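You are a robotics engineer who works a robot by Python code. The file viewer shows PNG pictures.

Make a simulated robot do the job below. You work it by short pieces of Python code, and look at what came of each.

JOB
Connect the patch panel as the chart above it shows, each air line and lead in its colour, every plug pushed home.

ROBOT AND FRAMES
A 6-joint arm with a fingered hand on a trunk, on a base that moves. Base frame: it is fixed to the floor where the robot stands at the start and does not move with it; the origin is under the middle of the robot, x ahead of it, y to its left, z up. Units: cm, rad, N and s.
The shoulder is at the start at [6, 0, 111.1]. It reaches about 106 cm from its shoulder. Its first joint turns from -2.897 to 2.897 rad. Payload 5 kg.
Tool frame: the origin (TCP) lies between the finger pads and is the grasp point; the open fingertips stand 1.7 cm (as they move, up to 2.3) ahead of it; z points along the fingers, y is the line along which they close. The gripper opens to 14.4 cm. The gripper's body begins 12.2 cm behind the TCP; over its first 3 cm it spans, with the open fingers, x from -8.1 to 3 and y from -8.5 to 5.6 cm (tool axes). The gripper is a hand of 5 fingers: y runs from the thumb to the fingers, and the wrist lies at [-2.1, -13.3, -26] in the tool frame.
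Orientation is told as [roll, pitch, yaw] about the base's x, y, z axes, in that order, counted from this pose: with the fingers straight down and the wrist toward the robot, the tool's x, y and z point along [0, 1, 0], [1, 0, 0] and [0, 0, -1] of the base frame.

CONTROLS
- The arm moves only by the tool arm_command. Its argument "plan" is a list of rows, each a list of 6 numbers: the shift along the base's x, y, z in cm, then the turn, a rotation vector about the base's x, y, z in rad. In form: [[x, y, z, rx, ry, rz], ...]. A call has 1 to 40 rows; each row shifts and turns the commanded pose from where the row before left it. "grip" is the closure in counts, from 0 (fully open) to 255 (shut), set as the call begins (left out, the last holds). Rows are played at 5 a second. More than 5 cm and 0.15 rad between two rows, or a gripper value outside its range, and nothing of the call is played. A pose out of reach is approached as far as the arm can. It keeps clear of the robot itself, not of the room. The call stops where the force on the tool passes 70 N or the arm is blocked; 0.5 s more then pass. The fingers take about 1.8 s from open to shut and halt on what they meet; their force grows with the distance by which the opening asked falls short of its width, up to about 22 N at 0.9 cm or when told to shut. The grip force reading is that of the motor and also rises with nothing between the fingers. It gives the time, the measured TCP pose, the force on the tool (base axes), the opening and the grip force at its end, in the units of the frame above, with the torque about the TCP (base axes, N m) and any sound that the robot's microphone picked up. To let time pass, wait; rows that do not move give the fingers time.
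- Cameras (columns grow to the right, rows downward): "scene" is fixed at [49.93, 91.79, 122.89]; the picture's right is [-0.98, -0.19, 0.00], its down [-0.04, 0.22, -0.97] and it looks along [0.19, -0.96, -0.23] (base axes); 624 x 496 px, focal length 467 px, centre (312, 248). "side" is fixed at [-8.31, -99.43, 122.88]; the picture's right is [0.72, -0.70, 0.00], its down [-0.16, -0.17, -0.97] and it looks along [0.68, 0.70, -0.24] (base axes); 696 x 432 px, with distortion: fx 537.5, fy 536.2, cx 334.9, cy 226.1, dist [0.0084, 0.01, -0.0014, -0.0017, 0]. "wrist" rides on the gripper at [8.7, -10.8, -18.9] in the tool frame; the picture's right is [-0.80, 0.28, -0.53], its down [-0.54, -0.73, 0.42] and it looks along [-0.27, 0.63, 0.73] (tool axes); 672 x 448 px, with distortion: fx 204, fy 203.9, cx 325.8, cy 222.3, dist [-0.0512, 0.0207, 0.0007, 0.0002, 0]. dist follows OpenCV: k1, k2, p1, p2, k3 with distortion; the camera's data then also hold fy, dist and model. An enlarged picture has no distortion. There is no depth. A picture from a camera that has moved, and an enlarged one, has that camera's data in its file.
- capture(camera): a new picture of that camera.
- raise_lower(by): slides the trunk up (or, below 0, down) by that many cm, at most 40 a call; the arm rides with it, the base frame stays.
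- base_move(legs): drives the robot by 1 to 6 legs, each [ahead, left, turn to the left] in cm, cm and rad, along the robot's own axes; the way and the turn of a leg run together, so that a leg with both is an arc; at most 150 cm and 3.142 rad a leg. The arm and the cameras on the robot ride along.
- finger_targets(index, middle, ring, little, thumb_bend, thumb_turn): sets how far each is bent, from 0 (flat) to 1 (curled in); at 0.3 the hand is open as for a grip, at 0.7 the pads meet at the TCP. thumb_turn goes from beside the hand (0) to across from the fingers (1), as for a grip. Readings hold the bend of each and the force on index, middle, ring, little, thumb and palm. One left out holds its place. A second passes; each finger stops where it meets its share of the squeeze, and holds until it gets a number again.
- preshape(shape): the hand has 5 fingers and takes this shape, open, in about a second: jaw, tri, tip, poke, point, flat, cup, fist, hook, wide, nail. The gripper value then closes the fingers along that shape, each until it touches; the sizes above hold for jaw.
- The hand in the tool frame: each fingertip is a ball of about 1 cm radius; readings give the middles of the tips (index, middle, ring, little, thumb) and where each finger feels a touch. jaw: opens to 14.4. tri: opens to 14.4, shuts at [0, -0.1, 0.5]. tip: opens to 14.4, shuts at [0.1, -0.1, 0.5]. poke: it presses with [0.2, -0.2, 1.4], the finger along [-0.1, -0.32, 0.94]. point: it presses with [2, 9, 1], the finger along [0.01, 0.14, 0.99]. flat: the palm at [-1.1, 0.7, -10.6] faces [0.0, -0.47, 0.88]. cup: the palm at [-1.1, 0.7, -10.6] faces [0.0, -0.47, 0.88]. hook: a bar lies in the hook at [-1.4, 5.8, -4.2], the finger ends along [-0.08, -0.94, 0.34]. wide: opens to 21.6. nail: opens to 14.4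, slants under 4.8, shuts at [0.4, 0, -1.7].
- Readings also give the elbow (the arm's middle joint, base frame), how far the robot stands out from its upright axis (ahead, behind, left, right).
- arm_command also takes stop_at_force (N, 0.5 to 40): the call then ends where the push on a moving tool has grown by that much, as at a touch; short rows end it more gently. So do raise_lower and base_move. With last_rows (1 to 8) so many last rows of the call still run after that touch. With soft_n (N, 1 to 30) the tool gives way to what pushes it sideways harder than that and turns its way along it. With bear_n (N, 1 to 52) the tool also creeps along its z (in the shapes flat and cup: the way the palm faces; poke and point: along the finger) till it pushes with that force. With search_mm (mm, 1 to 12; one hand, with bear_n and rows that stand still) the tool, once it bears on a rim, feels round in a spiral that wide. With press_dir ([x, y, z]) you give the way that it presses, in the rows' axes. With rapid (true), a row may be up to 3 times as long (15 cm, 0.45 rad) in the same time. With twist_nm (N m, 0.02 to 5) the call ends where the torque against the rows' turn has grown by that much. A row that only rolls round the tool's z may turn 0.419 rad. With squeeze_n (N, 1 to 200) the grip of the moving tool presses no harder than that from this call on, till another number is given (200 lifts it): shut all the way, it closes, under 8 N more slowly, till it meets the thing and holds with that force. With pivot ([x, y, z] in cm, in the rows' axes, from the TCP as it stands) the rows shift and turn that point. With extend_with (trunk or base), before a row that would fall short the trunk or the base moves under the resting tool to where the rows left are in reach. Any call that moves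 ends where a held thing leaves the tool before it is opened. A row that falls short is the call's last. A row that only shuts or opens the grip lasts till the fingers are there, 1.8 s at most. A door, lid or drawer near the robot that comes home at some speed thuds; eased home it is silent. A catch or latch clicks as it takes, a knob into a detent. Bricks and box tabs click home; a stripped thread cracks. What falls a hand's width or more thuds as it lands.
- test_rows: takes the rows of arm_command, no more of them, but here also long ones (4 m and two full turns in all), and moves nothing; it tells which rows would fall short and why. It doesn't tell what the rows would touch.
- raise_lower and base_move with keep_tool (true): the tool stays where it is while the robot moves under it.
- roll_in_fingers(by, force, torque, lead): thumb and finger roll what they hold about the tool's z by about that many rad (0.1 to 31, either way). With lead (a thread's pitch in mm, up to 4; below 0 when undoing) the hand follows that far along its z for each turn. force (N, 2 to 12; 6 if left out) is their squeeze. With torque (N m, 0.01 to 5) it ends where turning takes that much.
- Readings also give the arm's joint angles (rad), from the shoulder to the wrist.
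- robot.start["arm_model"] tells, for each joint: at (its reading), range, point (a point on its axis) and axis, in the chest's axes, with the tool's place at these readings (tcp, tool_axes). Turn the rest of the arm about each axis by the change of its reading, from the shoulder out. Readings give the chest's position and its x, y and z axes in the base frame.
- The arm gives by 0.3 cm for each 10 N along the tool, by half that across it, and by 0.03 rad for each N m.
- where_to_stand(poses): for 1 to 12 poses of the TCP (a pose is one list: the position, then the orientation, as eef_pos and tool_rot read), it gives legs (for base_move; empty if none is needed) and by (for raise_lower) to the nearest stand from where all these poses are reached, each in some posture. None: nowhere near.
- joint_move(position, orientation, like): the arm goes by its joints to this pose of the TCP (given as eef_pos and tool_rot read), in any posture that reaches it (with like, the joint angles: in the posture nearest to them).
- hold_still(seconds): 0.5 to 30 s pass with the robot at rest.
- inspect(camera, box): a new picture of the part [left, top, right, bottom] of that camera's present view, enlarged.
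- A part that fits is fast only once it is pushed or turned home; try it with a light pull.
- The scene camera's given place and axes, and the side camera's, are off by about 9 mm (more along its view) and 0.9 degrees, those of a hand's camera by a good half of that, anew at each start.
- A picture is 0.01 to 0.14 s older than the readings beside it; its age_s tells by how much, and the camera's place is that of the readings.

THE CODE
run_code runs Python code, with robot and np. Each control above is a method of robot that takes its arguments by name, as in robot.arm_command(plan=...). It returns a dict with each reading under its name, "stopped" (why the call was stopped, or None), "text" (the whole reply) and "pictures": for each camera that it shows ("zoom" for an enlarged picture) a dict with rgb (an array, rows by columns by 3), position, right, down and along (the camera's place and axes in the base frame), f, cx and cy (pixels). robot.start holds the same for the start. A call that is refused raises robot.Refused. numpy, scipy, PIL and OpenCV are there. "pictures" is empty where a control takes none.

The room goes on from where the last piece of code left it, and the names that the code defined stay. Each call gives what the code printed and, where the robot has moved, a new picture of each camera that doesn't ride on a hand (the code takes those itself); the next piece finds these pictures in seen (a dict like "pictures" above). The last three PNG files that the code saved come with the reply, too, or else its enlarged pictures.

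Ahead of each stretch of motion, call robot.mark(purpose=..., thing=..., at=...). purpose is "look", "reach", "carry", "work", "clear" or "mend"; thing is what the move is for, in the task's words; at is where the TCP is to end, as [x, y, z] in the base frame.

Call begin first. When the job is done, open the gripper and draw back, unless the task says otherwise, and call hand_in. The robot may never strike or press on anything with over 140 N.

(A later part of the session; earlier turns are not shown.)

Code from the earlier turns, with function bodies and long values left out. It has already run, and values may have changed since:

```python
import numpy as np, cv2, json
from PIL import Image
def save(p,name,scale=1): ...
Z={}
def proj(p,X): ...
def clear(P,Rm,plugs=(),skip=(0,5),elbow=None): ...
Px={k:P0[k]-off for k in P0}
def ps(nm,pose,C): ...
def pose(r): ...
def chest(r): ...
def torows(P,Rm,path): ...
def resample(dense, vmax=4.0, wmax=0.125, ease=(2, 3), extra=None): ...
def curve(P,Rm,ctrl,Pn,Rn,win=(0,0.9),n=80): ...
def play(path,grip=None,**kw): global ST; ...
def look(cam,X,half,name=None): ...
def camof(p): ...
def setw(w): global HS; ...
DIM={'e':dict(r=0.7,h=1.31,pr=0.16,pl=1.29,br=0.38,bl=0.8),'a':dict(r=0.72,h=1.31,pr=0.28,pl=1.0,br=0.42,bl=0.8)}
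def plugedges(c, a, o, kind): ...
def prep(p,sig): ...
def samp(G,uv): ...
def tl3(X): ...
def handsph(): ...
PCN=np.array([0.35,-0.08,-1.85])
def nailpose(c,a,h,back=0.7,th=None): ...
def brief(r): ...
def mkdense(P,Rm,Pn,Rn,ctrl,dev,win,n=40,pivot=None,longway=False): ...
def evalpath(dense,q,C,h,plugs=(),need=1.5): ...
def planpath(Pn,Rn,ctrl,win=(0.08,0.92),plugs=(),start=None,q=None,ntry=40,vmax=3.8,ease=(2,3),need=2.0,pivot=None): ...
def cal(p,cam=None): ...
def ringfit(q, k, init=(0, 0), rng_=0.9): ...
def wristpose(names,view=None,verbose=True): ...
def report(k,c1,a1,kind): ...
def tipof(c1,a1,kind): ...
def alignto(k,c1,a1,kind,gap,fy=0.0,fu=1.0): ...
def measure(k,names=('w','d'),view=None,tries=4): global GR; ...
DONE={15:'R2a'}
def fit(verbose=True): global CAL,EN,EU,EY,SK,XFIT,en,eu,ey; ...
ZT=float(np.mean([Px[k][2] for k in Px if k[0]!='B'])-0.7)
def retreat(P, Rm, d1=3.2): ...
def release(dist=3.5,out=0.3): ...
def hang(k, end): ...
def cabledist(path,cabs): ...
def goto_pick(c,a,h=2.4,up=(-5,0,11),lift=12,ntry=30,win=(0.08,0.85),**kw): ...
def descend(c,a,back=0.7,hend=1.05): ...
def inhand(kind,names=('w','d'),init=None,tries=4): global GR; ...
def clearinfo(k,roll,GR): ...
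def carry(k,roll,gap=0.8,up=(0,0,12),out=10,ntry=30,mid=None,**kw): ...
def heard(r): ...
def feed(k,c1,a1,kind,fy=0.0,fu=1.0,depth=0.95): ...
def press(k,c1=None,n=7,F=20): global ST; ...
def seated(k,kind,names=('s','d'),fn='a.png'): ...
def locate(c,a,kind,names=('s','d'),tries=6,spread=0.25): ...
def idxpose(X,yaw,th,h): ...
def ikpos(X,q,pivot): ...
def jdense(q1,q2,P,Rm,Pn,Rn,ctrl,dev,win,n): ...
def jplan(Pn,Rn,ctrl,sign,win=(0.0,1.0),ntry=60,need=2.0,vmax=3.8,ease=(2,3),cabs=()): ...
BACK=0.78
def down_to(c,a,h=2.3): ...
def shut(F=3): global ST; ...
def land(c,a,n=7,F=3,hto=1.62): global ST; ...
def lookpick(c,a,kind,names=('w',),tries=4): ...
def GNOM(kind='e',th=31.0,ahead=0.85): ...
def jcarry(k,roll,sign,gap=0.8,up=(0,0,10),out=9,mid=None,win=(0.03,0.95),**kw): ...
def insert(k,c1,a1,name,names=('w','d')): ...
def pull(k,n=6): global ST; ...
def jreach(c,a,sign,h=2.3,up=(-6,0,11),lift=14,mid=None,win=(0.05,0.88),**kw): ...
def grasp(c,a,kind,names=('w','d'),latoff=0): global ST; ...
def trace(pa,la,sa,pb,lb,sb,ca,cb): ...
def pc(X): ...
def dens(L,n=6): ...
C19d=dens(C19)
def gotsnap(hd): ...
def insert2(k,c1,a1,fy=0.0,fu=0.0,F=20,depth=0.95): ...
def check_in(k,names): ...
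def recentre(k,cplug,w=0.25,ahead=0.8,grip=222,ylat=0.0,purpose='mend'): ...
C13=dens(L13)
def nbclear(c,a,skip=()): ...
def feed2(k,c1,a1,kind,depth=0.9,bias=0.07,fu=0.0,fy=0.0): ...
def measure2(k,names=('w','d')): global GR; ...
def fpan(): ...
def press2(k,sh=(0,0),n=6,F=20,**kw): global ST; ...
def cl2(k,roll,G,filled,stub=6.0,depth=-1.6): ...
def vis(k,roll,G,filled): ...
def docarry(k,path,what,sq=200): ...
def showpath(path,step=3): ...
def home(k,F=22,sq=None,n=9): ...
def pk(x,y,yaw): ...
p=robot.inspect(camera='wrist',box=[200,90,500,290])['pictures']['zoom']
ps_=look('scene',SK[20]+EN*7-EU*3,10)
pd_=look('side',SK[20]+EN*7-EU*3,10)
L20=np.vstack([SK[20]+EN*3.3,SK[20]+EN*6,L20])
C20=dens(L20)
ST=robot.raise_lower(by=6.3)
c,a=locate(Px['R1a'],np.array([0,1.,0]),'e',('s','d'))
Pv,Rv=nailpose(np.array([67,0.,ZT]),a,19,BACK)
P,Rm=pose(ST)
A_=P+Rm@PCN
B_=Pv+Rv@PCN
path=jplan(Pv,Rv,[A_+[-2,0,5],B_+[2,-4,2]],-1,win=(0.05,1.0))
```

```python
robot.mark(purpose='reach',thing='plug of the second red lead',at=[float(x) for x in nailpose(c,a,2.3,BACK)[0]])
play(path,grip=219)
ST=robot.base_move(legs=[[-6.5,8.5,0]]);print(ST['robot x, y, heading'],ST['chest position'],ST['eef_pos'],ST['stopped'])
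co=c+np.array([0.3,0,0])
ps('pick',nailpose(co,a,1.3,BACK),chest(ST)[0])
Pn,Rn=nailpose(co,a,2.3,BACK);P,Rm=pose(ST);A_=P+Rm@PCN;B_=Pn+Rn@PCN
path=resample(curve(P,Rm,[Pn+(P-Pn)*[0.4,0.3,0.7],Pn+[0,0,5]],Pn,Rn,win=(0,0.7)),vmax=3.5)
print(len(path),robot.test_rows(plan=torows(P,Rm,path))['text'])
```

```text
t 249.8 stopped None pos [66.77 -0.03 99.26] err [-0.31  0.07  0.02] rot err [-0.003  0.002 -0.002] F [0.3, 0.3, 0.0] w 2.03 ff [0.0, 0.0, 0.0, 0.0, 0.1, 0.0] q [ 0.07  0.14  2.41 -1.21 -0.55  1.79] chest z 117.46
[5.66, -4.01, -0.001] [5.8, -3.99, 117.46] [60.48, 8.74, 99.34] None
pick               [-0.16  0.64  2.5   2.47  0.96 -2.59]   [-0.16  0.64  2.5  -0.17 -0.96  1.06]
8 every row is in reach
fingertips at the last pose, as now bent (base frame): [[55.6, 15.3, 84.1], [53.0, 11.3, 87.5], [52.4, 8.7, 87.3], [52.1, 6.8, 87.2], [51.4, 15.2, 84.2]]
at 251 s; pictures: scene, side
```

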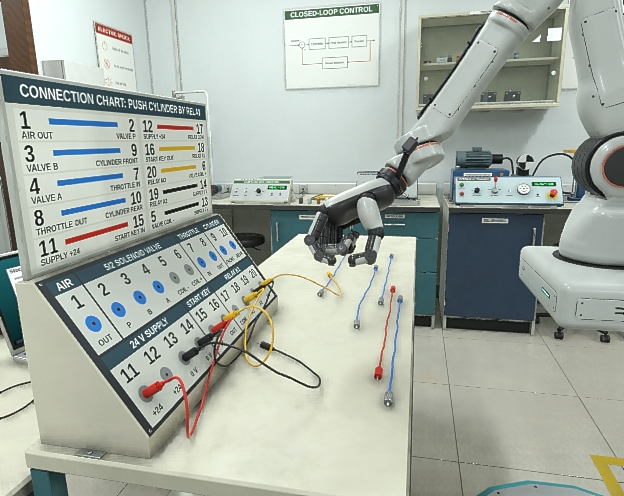

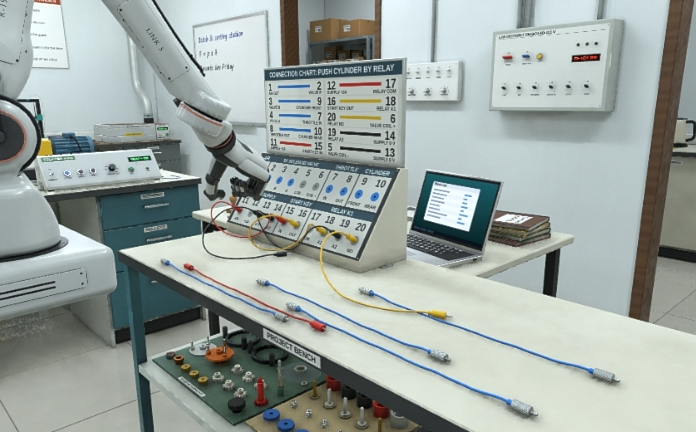

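```python
play(path)
c_w,a_w=lookpick(c,a,'e')
p=look('scene',c+[0,0,1.5],5);save(p,'c.png',1.3)
```

```text
t 253.4 stopped None pos [53.5  15.86 82.38] err [-0.11 -0.05 -0.16] rot err [ 0.004 -0.    -0.001] F [-0.3, 0.0, 0.7] w 2.03 ff [0.0, 0.0, 0.0, 0.0, 0.0, 0.0] q [-0.16  0.61  2.51 -0.18 -0.94  1.07] chest z 117.46
plug [53.143 16.105 82.695] [0.063 0.998 0.   ] score 34 pinch rel (along,lat,h) [-0.92  0.31  2.14] yaw off 1.9
at 253 s; pictures: scene, side, p.png, c.png
```

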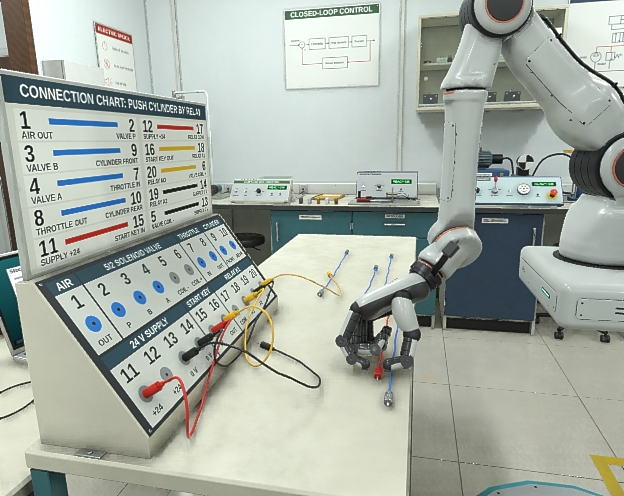

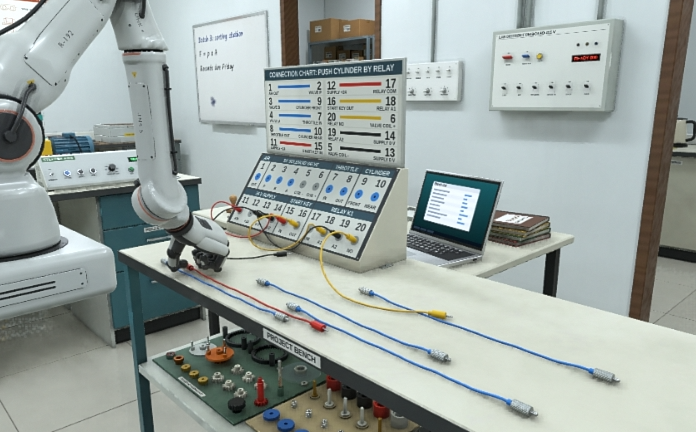

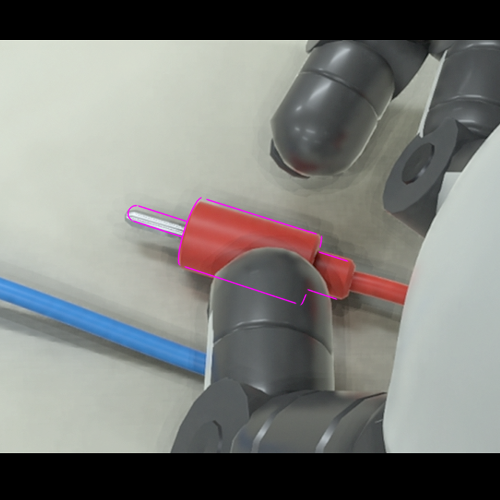

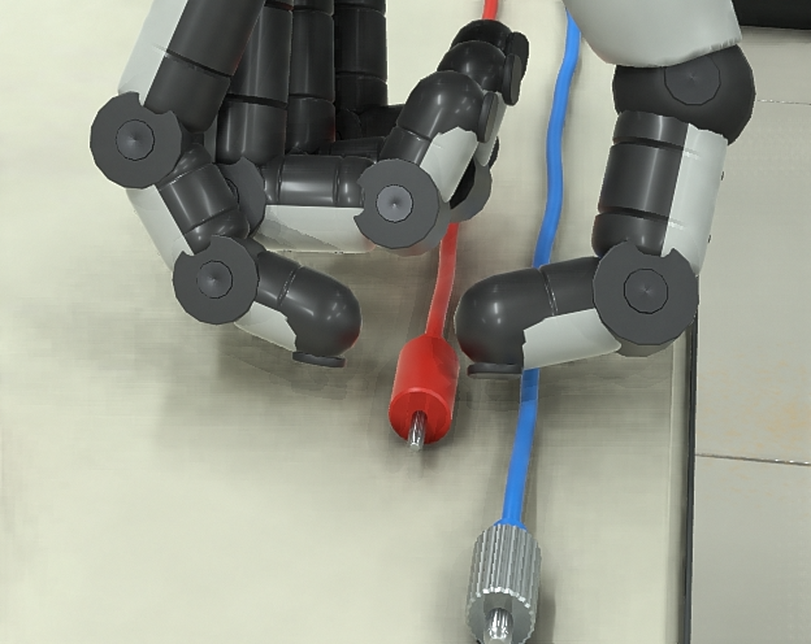

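```python
c=(c+c_w)/2;a=(a+a_w)/2;a/=np.linalg.norm(a)
grasp(c,a,'e',('w','s'),latoff=0.22)
```

```text
landed h 1.36 along -0.72 lat -0.00 F [-1.0, -1.0, 4.1] [-0.74, -0.66, 2.73] ff [0.0, 0.0, 0.1, 0.1, 0.0, 0.1] touch None
{'t': 256.4, 'stopped': None, 'eef_pos': [53.49, 16.03, 81.56], 'force': [0.5, -0.2, 0.8], 'mean force': [-0.59, -0.37, 2.12], 'width': 0.79, 'grip_force': 4.9, 'finger forces': [3.6, 0.0, 0.0, 0.0, 3.7, 0.1], 'touch': [[0.45, 0.52, -1.38], None, None, None, [0.2, -0.84, -1.53]]} tips [0.51, 1.24, -1.57] [0.43, -1.69, -1.82] []
at 256 s; pictures: scene, side, a.png
```

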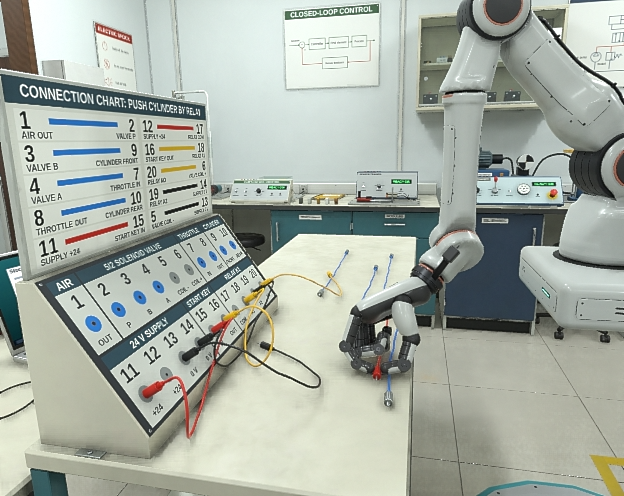

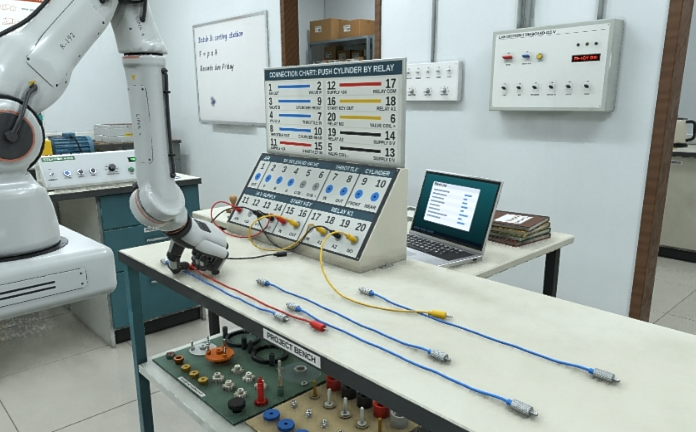

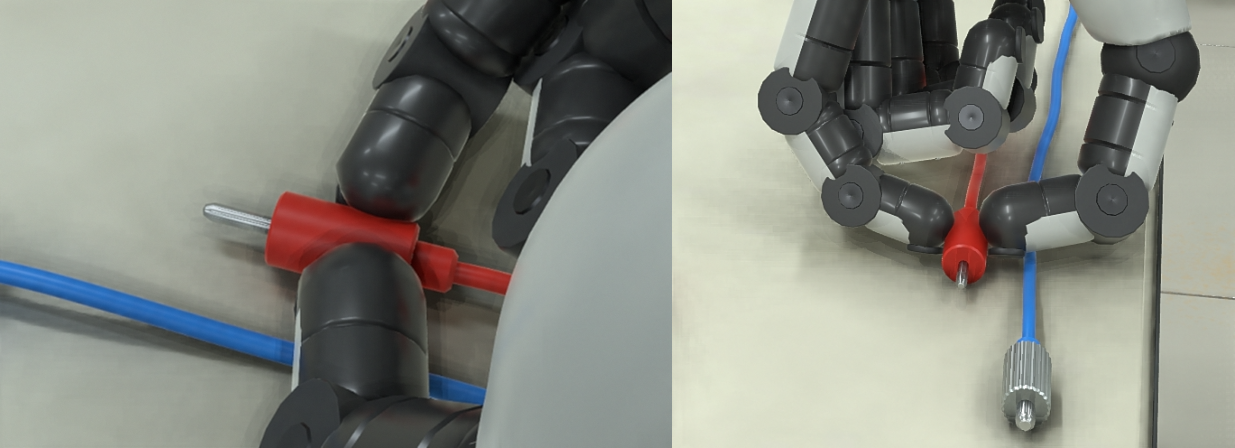

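```python
GR=GNOM('e',th=31,ahead=0.75)
cl2(12,-75,GR,list(DONE));cl2(12,-80,GR,list(DONE));cl2(12,-100,GR,list(DONE))
path=jcarry(12,-75,+1,up=(4,4,9),out=11,mid=[(60,32,102)])
showpath(path);print(cabledist(path,[C13]))
```

```text
12 -75 cam 1.2/5.3 table 3.2 {14: (2.0, 0.5, 22)} [-0.29  1.15  0.9   0.26  1.31  1.9 ]
12 -80 cam 1.2/5.3 table 2.9 {14: (2.2, -0.2, 22)} [-0.28  1.12  0.99  0.39  1.23  1.87]
12 -100 cam 1.2/5.4 table 1.9 {14: (2.3, -0.1, 22)} [-0.23  1.07  1.25  0.93  1.08  1.6 ]
jplan cost 31.6 dev [-0.24  0.59  0.13] rows 23 clear [0.5 3.  2.4] from [-0.18  0.63  2.5  -0.13 -0.96  1.05] to [-0.3   1.06  1.04  0.29  1.26  1.9 ] | every row is in reach
[53.9 16.  84.5] z [ 0.03  0.53 -0.85] a [0.02 1.   0.01] [ 1.6 19.5 18.3]
[56.8 20.4 90.8] z [-0.03  0.56 -0.83] a [0.25 0.97 0.02] [ 7.1 18.  15. ]
[59.  23.8 94.1] z [-0.06  0.59 -0.8 ] a [ 0.5   0.86 -0.04] [ 9.5 17.7 14.1]
[61.3 26.4 96.2] z [-0.05  0.64 -0.77] a [ 0.71  0.69 -0.15] [11.  17.7 13.8]
[64.1 28.7 97.5] z [ 0.    0.69 -0.72] a [ 0.84  0.46 -0.27] [11.8 17.5 13.3]
[67.7 30.7 97.8] z [ 0.08  0.75 -0.66] a [ 0.89  0.24 -0.39] [11.8 16.  11.7]
[73.2 32.2 96.4] z [ 0.2   0.8  -0.56] a [ 0.85  0.06 -0.52] [10.  11.6  7.6]
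[79.9 32.5 92. ] z [ 0.31  0.82 -0.48] a [ 0.81 -0.02 -0.58] [5.3 4.  3.1]
[ 5.7  5.6  6.1  6.8  7.4  7.8  8.   8.   7.9  7.7  7.5  7.2  6.8  6.4  5.7  4.9  3.8  2.5  0.8 -0.1 -0.8  0.4  0.4]
at 256 s; pictures: scene, side
```

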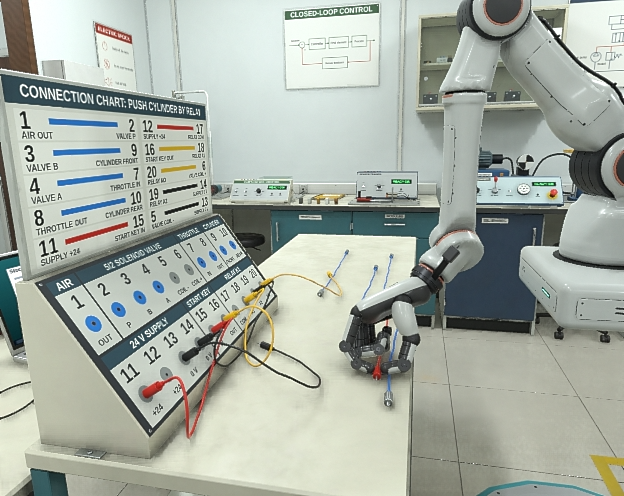

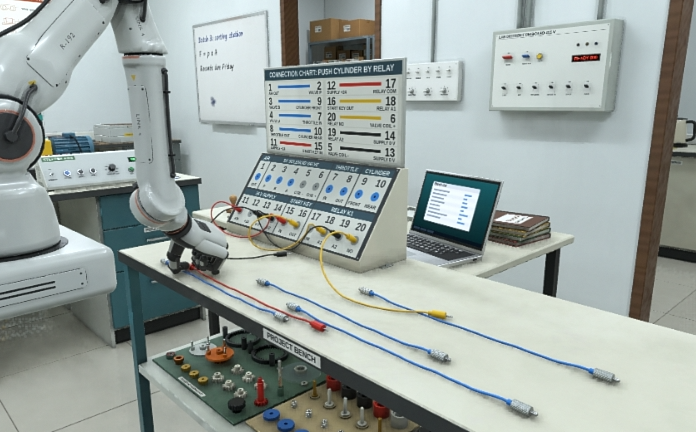

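```python
docarry(12,path,'red lead plug',sq=14)
c1,a1=measure2(12,('w','s'))
```

```text
t 262.1 stopped None pos [80.78 34.17 90.35] err [-0.19 -0.01 -0.18] rot err [-0.008 -0.002 -0.004] F [-0.9, 0.0, 0.3] w 0.33 ff [6.9, 0.0, 0.0, 0.0, 6.3, 0.0] q [-0.31  1.05  1.05  0.29  1.24  1.91] chest z 117.51
{'t': 262.1, 'stopped': None, 'eef_pos': [80.78, 34.17, 90.35], 'force': [-0.9, 0.0, 0.3], 'mean force': None, 'width': 0.33, 'grip_force': 5.5, 'finger forces': [6.9, 0.0, 0.0, 0.0, 6.3, 0.0], 'touch': [[0.27, 0.49, -1.21], None, None, None, [0.2, -0.76, -1.15]]} tips [0.49, 1.08, -1.5] [0.28, -1.61, -1.66] []
wrist rings [11, 12, 13, 14] corr [ 0.116  0.084  0.099  0.001 -0.001  0.001] res 0.008694866570503557
tip (y,u,n) [0.17 0.03 0.6 ] axis err deg (y,u) [0.1 2.9] tool c [ 0.8   -0.283 -0.627] a [ 0.857 -0.068  0.511]
tip (y,u,n) [0.17 0.02 0.6 ] axis err deg (y,u) [0.  2.8] tool c [ 0.801 -0.283 -0.626] a [ 0.857 -0.068  0.511]
score 82
at 262 s; pictures: scene, side, a.png
```

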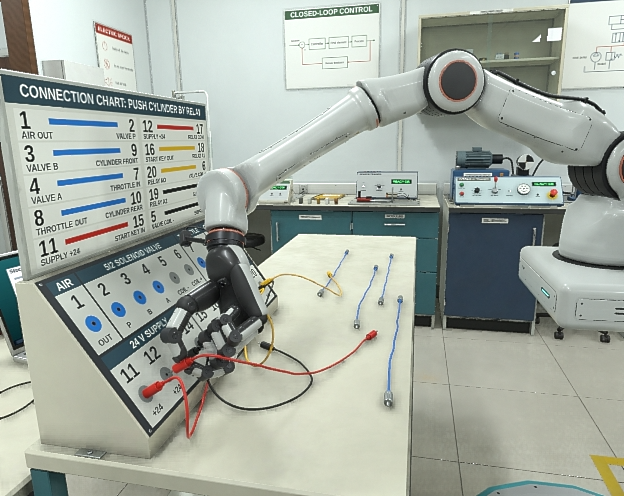

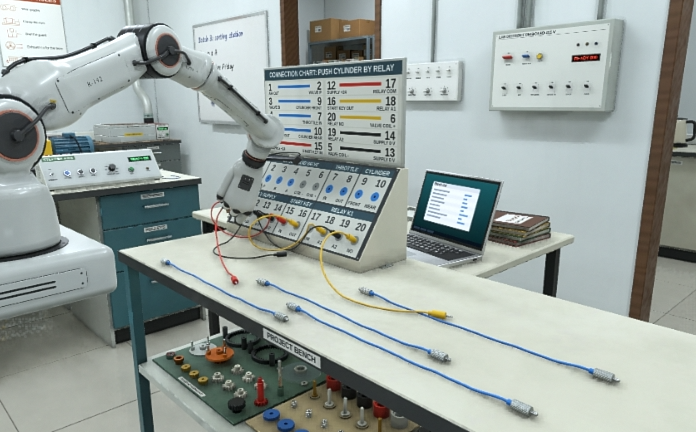

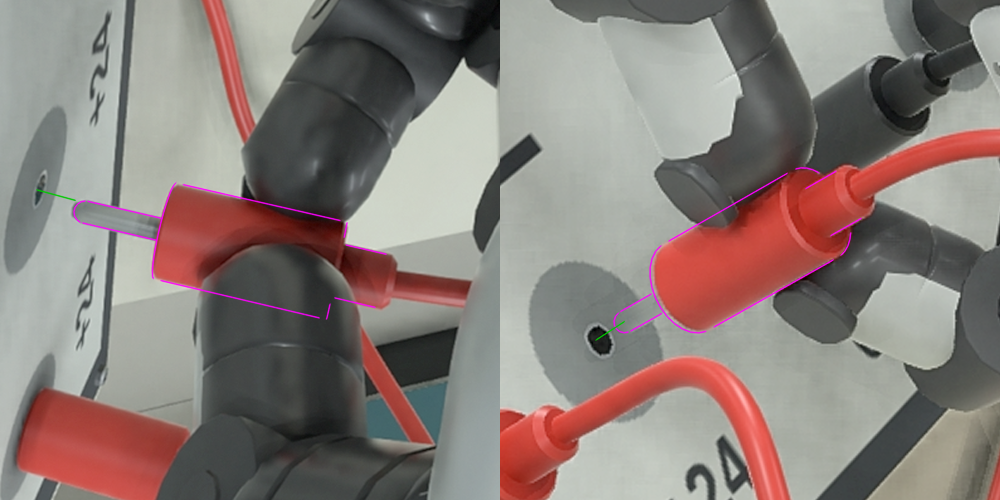

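```python
def settle(k,dw=0.45,dy=None,da=0.0,grip=223):
    global ST
    P,Rm=pose(ST);ft=np.array(ST['fingertips']);at=Rm.T@(-EN);wt=np.array([0,0,1.]);wt-=at*(wt@at);wt/=np.linalg.norm(wt)
    if dy is None: dy=(ft[0,1]+ft[4,1])/2+0.1
    sh=Rm@(wt*dw+np.array([0,dy,0])+at*da)
    robot.mark(purpose='work',thing='plug into socket %d'%k,at=[float(x) for x in P+sh-EN*0.5])
    play([(P+sh*f,Rm) for f in (0.1,0.6,1,1)],grip=grip)
    d=pose(ST)[0]-P;print('settled by (y,u,n)',np.array([d@EY,d@EU,d@EN]).round(2),'asked',np.array([sh@EY,sh@EU,sh@EN]).round(2))
def shut2():
    global ST
    ST=robot.arm_command(plan=[[0]*6]*2,grip=255,squeeze_n=200);brief(ST)
d=feed2(12,c1,a1,'e');print(fpan())
if d>0.55:
    settle(12)
c2,a2=check_in(12,('w','s'))
```

```text
t 264.8 stopped stopped in row 9: the force on the tool changed by as much as was asked; the commanded pose now lies on the row's line, as far along as the tool got pos [82.14 34.05 89.6 ] err [0.11 0.   0.06] rot err [-0.004  0.004 -0.004] F [-1.8, -0.4, 0.2] w 0.29 ff [14.5, 0.0, 0.0, 0.0, 12.1, 0.1] q [-0.3   1.1   0.97  0.26  1.28  1.92] chest z 117.5
depth by arm 0.95 F 1.6 [-0.06, 0.08, -0.09] [0.48, 1.16, -1.49] [0.23, -1.51, -1.64] []
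[-0.5 -0.9  1.6]
t 267.1 stopped None pos [82.04 34.38 89.8 ] err [-0.09 -0.12  0.24] rot err [ 0.004 -0.004  0.003] F [0.2, 1.0, 0.4] w 1.89 ff [0.1, 0.0, 0.1, 0.0, 0.0, 0.1] q [-0.3   1.1   0.97  0.26  1.28  1.92] chest z 117.51
settled by (y,u,n) [0.33 0.1  0.2 ] asked [ 0.45 -0.05 -0.  ]
tip (y,u,n) [-0.44  0.01 -1.43] axis err deg (y,u) [-3.9  3.1] tool c [ 1.701  0.163 -0.752] a [ 0.89  -0.056  0.453]
at 267 s; pictures: scene, side, a.png
```

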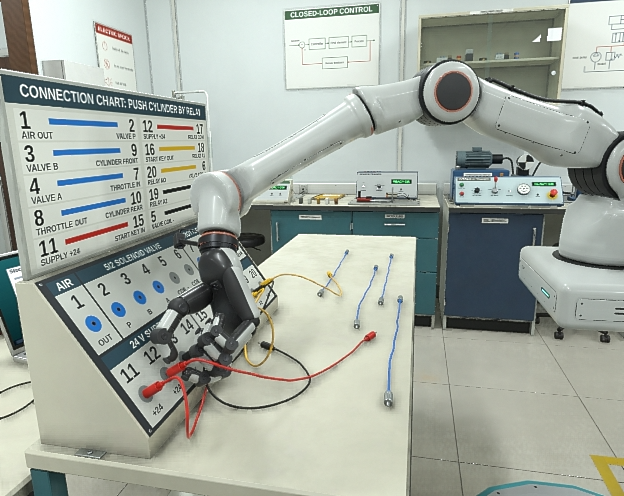

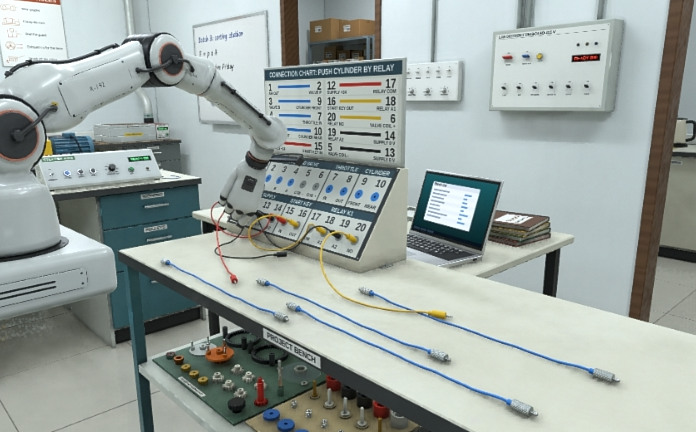

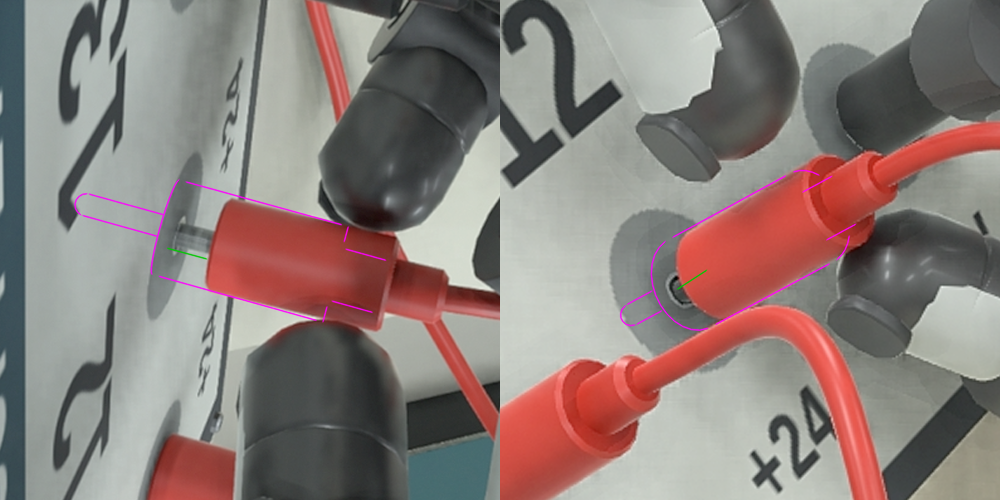

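```python
sh=-EN*0.2-EU*0.15+EY*0.08
ST=robot.arm_command(plan=[[float(x) for x in sh]+[0,0,0]])
shut2();print(fpan())
ok=home(12,F=22)
c2,a2=check_in(12,('w','s'))
```

```text
{'t': 269.5, 'stopped': None, 'eef_pos': [82.15, 34.41, 89.7], 'force': [-1.8, 0.6, -0.5], 'mean force': [-1.42, 0.19, 0.3], 'width': 0.73, 'grip_force': 22.1, 'finger forces': [18.7, 0.1, 0.0, 0.1, 16.6, 0.0], 'touch': [[0.42, 0.61, -1.45], None, None, None, [0.16, -0.71, -1.59]]} tips [0.44, 1.36, -1.51] [0.29, -1.51, -1.81] []
[ 0.5 -1.5  1.2]
press: F(y,u,n) [-1.  -2.4 19.6] moved [ 0.02 -0.19 -0.93] ff 22.8 19.1 w 0.84 [0.52, 1.26, -1.62] [0.2, -1.52, -1.96] stopped None ['heard: snap']
pull: F -5.1 moved 0.51 []
tip (y,u,n) [-0.01 -0.05 -1.07] axis err deg (y,u) [-0.8 -0.4] tool c [ 0.84  -0.145 -1.151] a [ 0.857 -0.009  0.515]
at 273 s; pictures: scene, side, a.png
```

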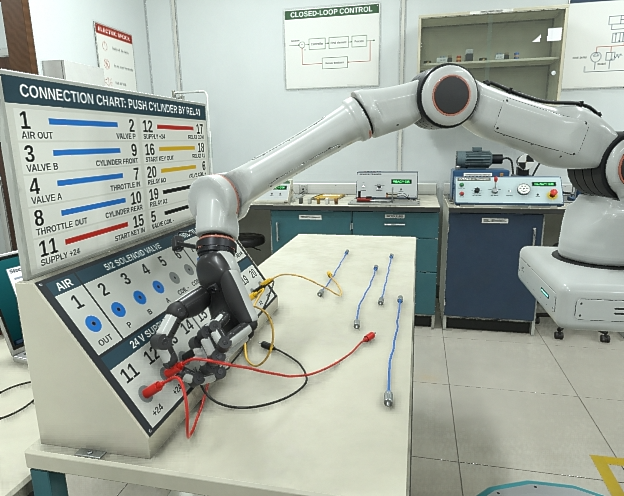

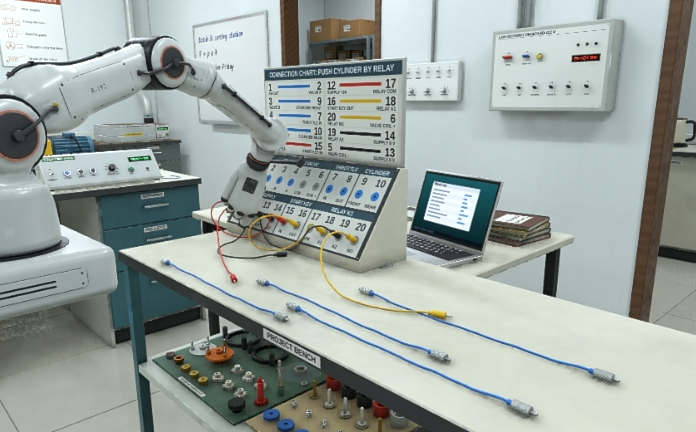

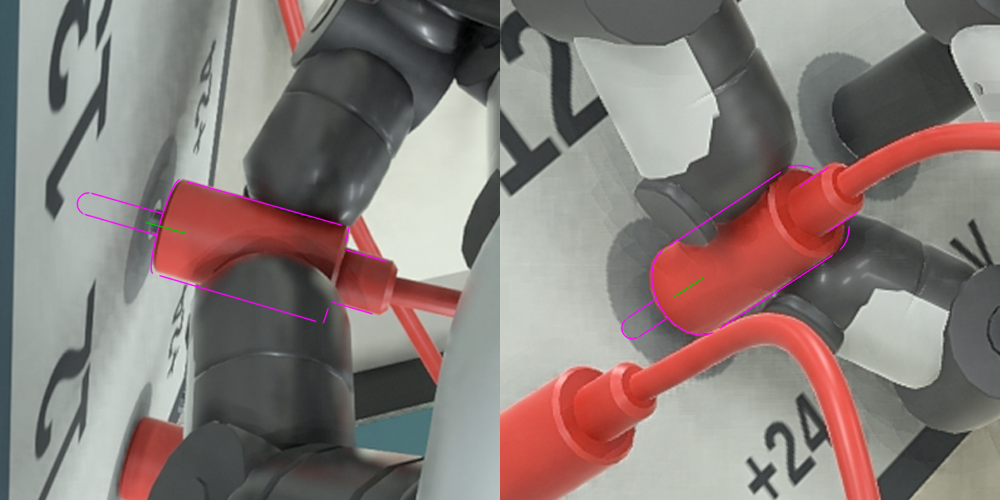

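```python
print(fpan(),ST['mean force'])
pw=look('wrist',SK[12]+EN*0.6,2,'w');psn=look('scene',SK[12]+EN*0.6,2.5,'s')
Image.fromarray(np.hstack([cv2.resize(p['rgb'],(int(p['rgb'].shape[1]*520/p['rgb'].shape[0]),520)) for p in (pw,psn)])).save('b.png')
```

```text
[-0.9  2.4 -5.1] [0.45, 0.4, 1.22]
at 273 s; pictures: b.png
```

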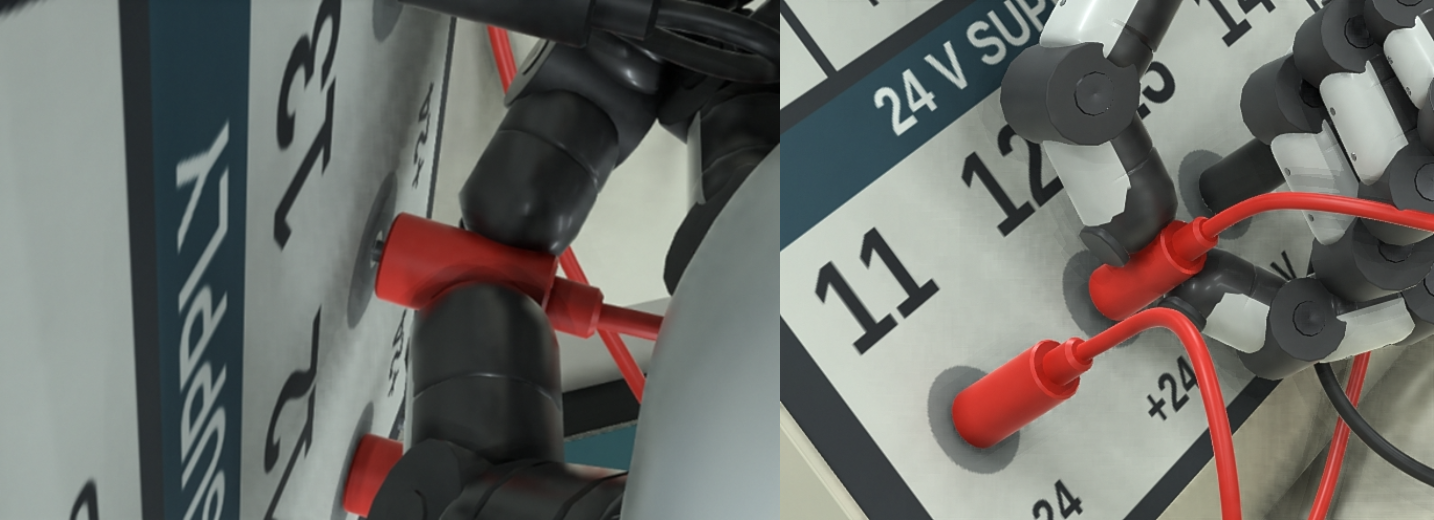

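```python
robot.mark(purpose='work',thing='red plug into socket 12',at=[float(x) for x in pose(ST)[0]-EN*0.5])
hd=press2(12,(0,0),n=7,F=21)
def gapview(k,names=('w','s'),fn='b.png'):
    T=[look({'w':'wrist','s':'scene','d':'side'}[n],SK[k]+EN*0.6,2.2,n) for n in names]
    Image.fromarray(np.hstack([cv2.resize(p['rgb'],(int(p['rgb'].shape[1]*520/p['rgb'].shape[0]),520)) for p in T])).save(fn)
gapview(12)
```

```text
press: F(y,u,n) [-1.1 -1.7 19.6] moved [-0.14  0.   -0.53] ff 23.2 20.5 w 0.85 [0.54, 1.29, -1.7] [0.16, -1.47, -1.82] stopped None []
at 275 s; pictures: scene, side, b.png
```

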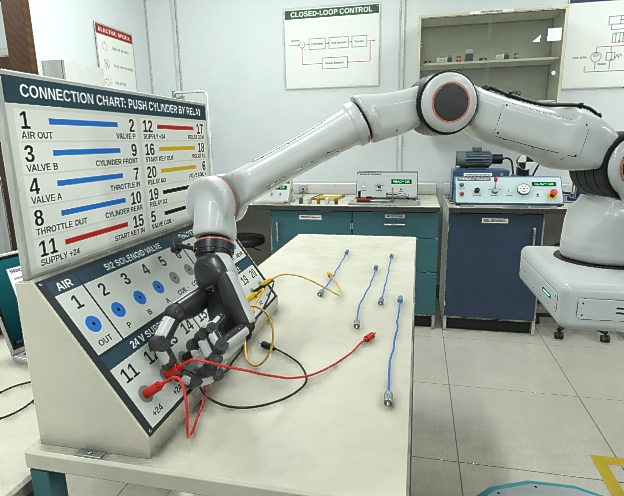

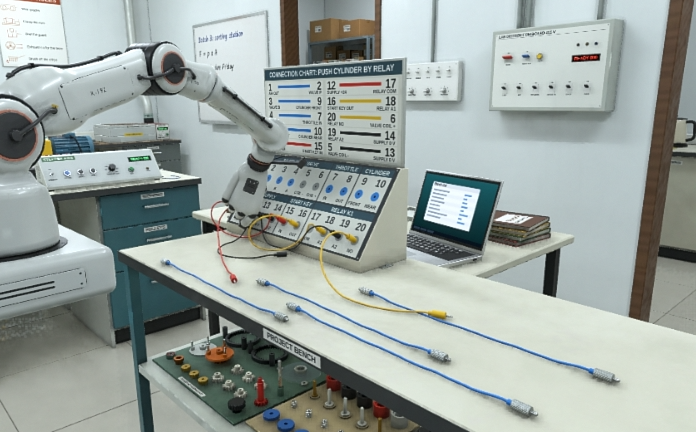

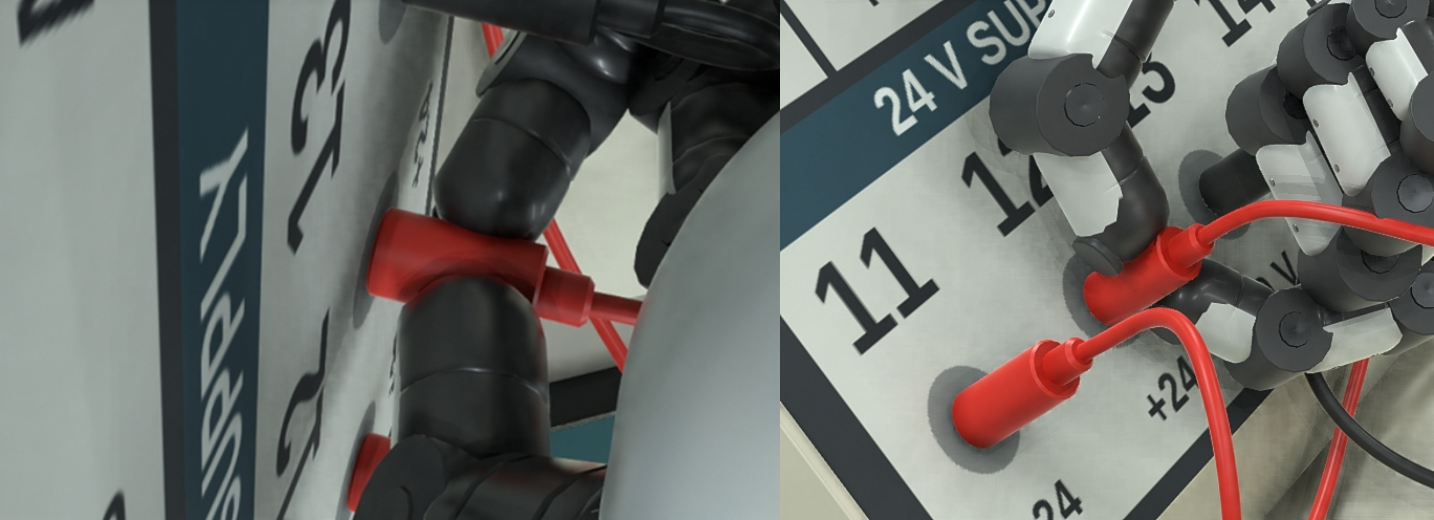

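```python
def pull(k,n=6,F=3):
    global ST
    P0b,_=pose(ST)
    ST=robot.arm_command(plan=[[0,0,0,0,0,0]]*n,bear_n=F,press_dir=[float(x) for x in EN])
    print('pull: F',fpan(),'moved %.2f'%((pose(ST)[0]-P0b)@EN),heard(ST))
pull(12,F=2)
gapview(12)
```

```text
pull: F [-0.7  2.8 -4.8] moved 0.40 []
at 276 s; pictures: scene, side, b.png
```

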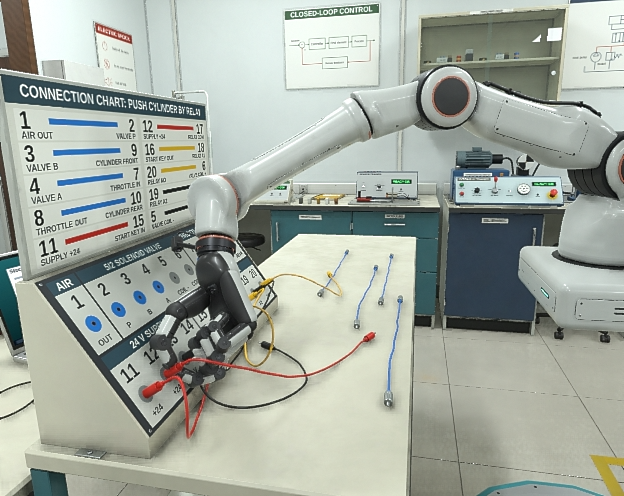

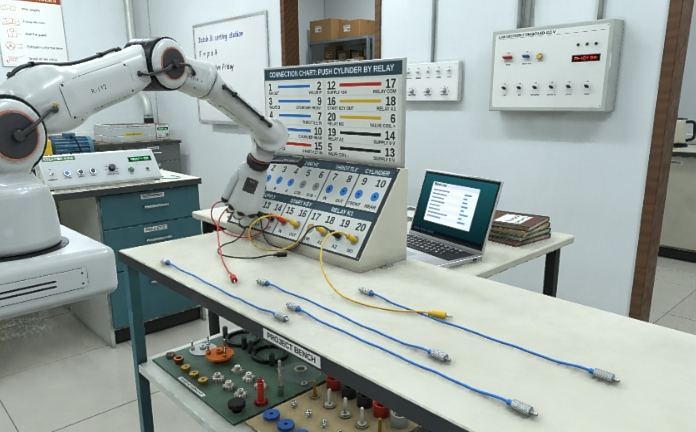

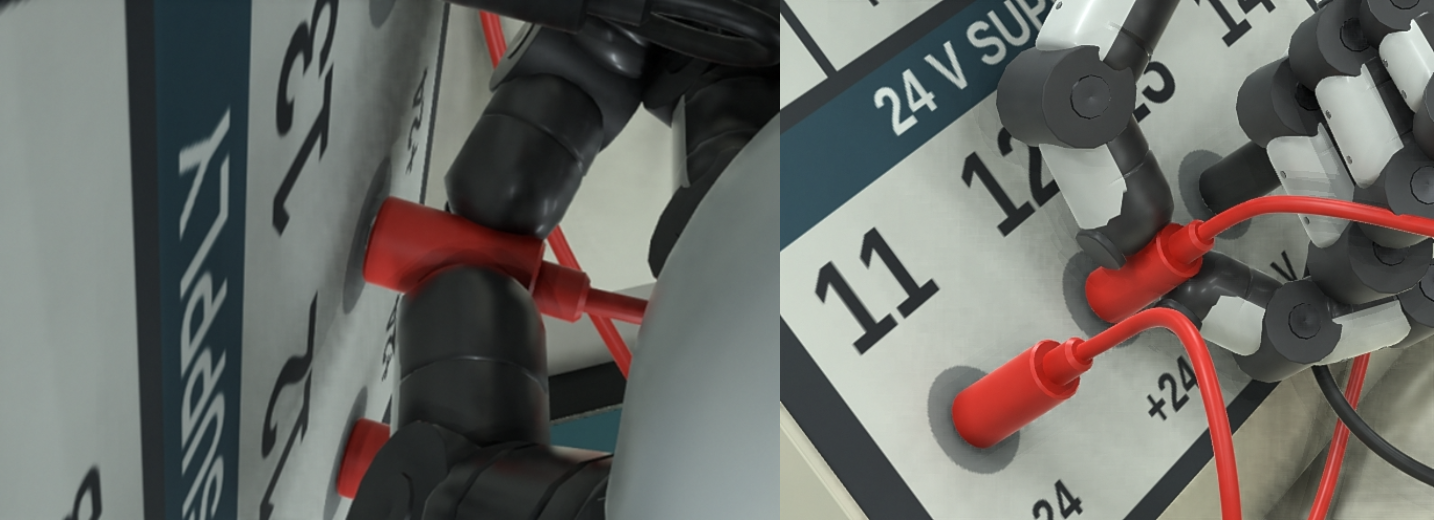

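```python
Z['s_pull']=Z['s']
release();DONE[12]='R1a'
gapview(12)
def depthfit(k,kind,names):
    # only the depth along the socket's axis is free
    D=DIM[kind];Q=[cal(Z[n],camof(Z[n])) for n in names];Gs=[prep(q,1.2) for q in Q];sph=handsph();out=[]
    gs=np.arange(-0.15,0.5,0.01)
    for g in gs:
        cc=SK[k]+EN*(D['h']+g);tot=0
        for q,G_ in zip(Q,Gs):
            L=[l for l in plugedges(cc,-EN,q['position'],kind) if abs((l[0]-l[-1])@EN)<0.05 and (l[0]-SK[k])@EN>-0.2];X=np.vstack(L);uv=proj(q,X);i=0;N=[]
            for l in L: N.append(np.gradient(uv[i:i+len(l)],axis=0));i+=len(l)
            N=np.vstack(N);N/=np.linalg.norm(N,axis=1)[:,None]+1e-9
            gg=np.linalg.norm(samp(G_[0],uv)*N[:,1:]-samp(G_[1],uv)*N[:,:1],axis=1);tot+=np.tanh(gg/2).sum()
        out.append(tot)
    return round(float(gs[int(np.argmax(out))]),2),round(float(max(out)),1)
print('12 under pull',depthfit(12,'e',['s_pull']),'free',depthfit(12,'e',['s']),'11',depthfit(11,'e',['s']))
for k in (15,16,18,19,20):
    look('side',SK[k]+EN*1.5,3,'d');print(k,depthfit(k,'e',['d']))
```

```text
t 279.0 stopped None pos [79.78 32.33 92.07] err [-0.15  0.28  0.07] rot err [0.003 0.    0.   ] F [-0.1, 0.4, -0.3] w 2.44 ff [0.0, 0.0, 0.0, 0.0, 0.1, 0.0] q [-0.29  0.97  1.16  0.3   1.23  1.88] chest z 117.47
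12 under pull (0.13, 10.6) free (0.17, 10.5) 11 (0.09, 11.7)
15 (0.03, 15.1)
16 (0.12, 13.5)
18 (0.05, 14.0)
19 (0.05, 14.2)
20 (0.07, 13.0)
at 279 s; pictures: scene, side, b.png
```

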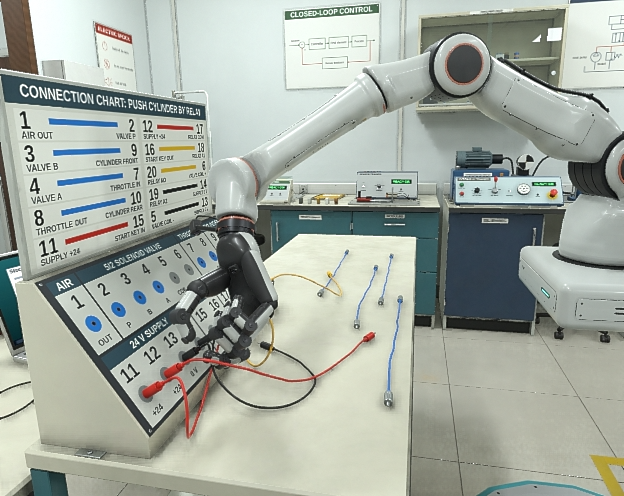

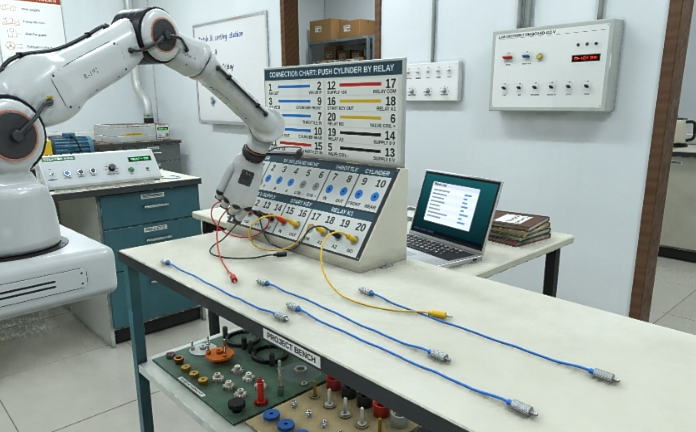

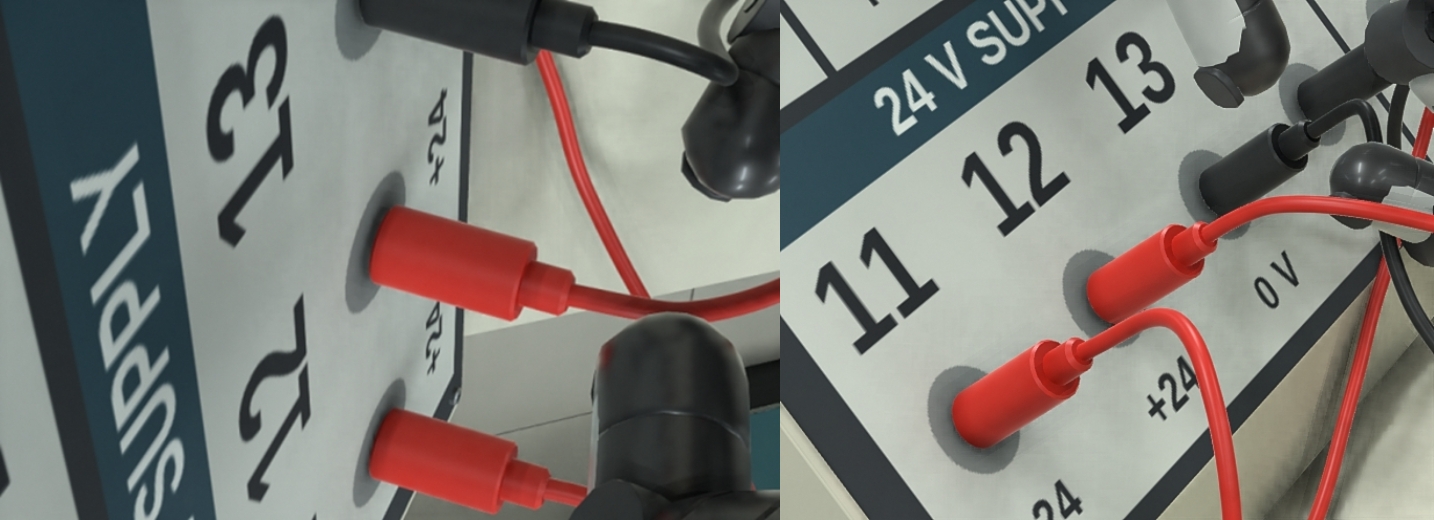

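```python
P,Rm=pose(ST)
def gripat(k,Rm,kind='e',ahead=0.8,w=0.22,gap=0.12,corr=np.zeros(3)):
    at=Rm.T@(-EN);wt=np.array([0,0,1.]);wt-=at*(wt@at);wt/=np.linalg.norm(wt)
    return SK[k]+EN*(DIM[kind]['h']+gap)-Rm@(PCN+at*ahead+wt*w)-corr
Pn=gripat(12,Rm,corr=np.array([0.1,0.08,0.1]),ahead=0.85)
print(Pn,'earlier pressed pose',[82.15,34.41,89.7])
robot.mark(purpose='mend',thing='red plug in socket 12',at=[float(x) for x in Pn])
d=Pn-P;dn=EN*(d@EN)
play([(P+(d-dn)*f+dn*g,Rm) for f,g in ((0.15,0.25),(0.45,0.65),(0.8,0.95),(1,1),(1,1))],grip=217,stop_at_force=8)
print(fpan());gapview(12)
```

```text
[82.429 34.487 89.2  ] earlier pressed pose [82.15, 34.41, 89.7]
t 281.4 stopped None pos [82.27 34.28 89.05] err [-0.16 -0.21 -0.15] rot err [-0.002  0.    -0.001] F [0.0, -0.4, 0.1] w 2.16 ff [0.0, 0.0, 0.0, 0.0, 0.1, 0.0] q [-0.3   1.12  0.95  0.26  1.27  1.92] chest z 117.47
[-0.4  0.1  0. ]
at 282 s; pictures: scene, side, b.png
```

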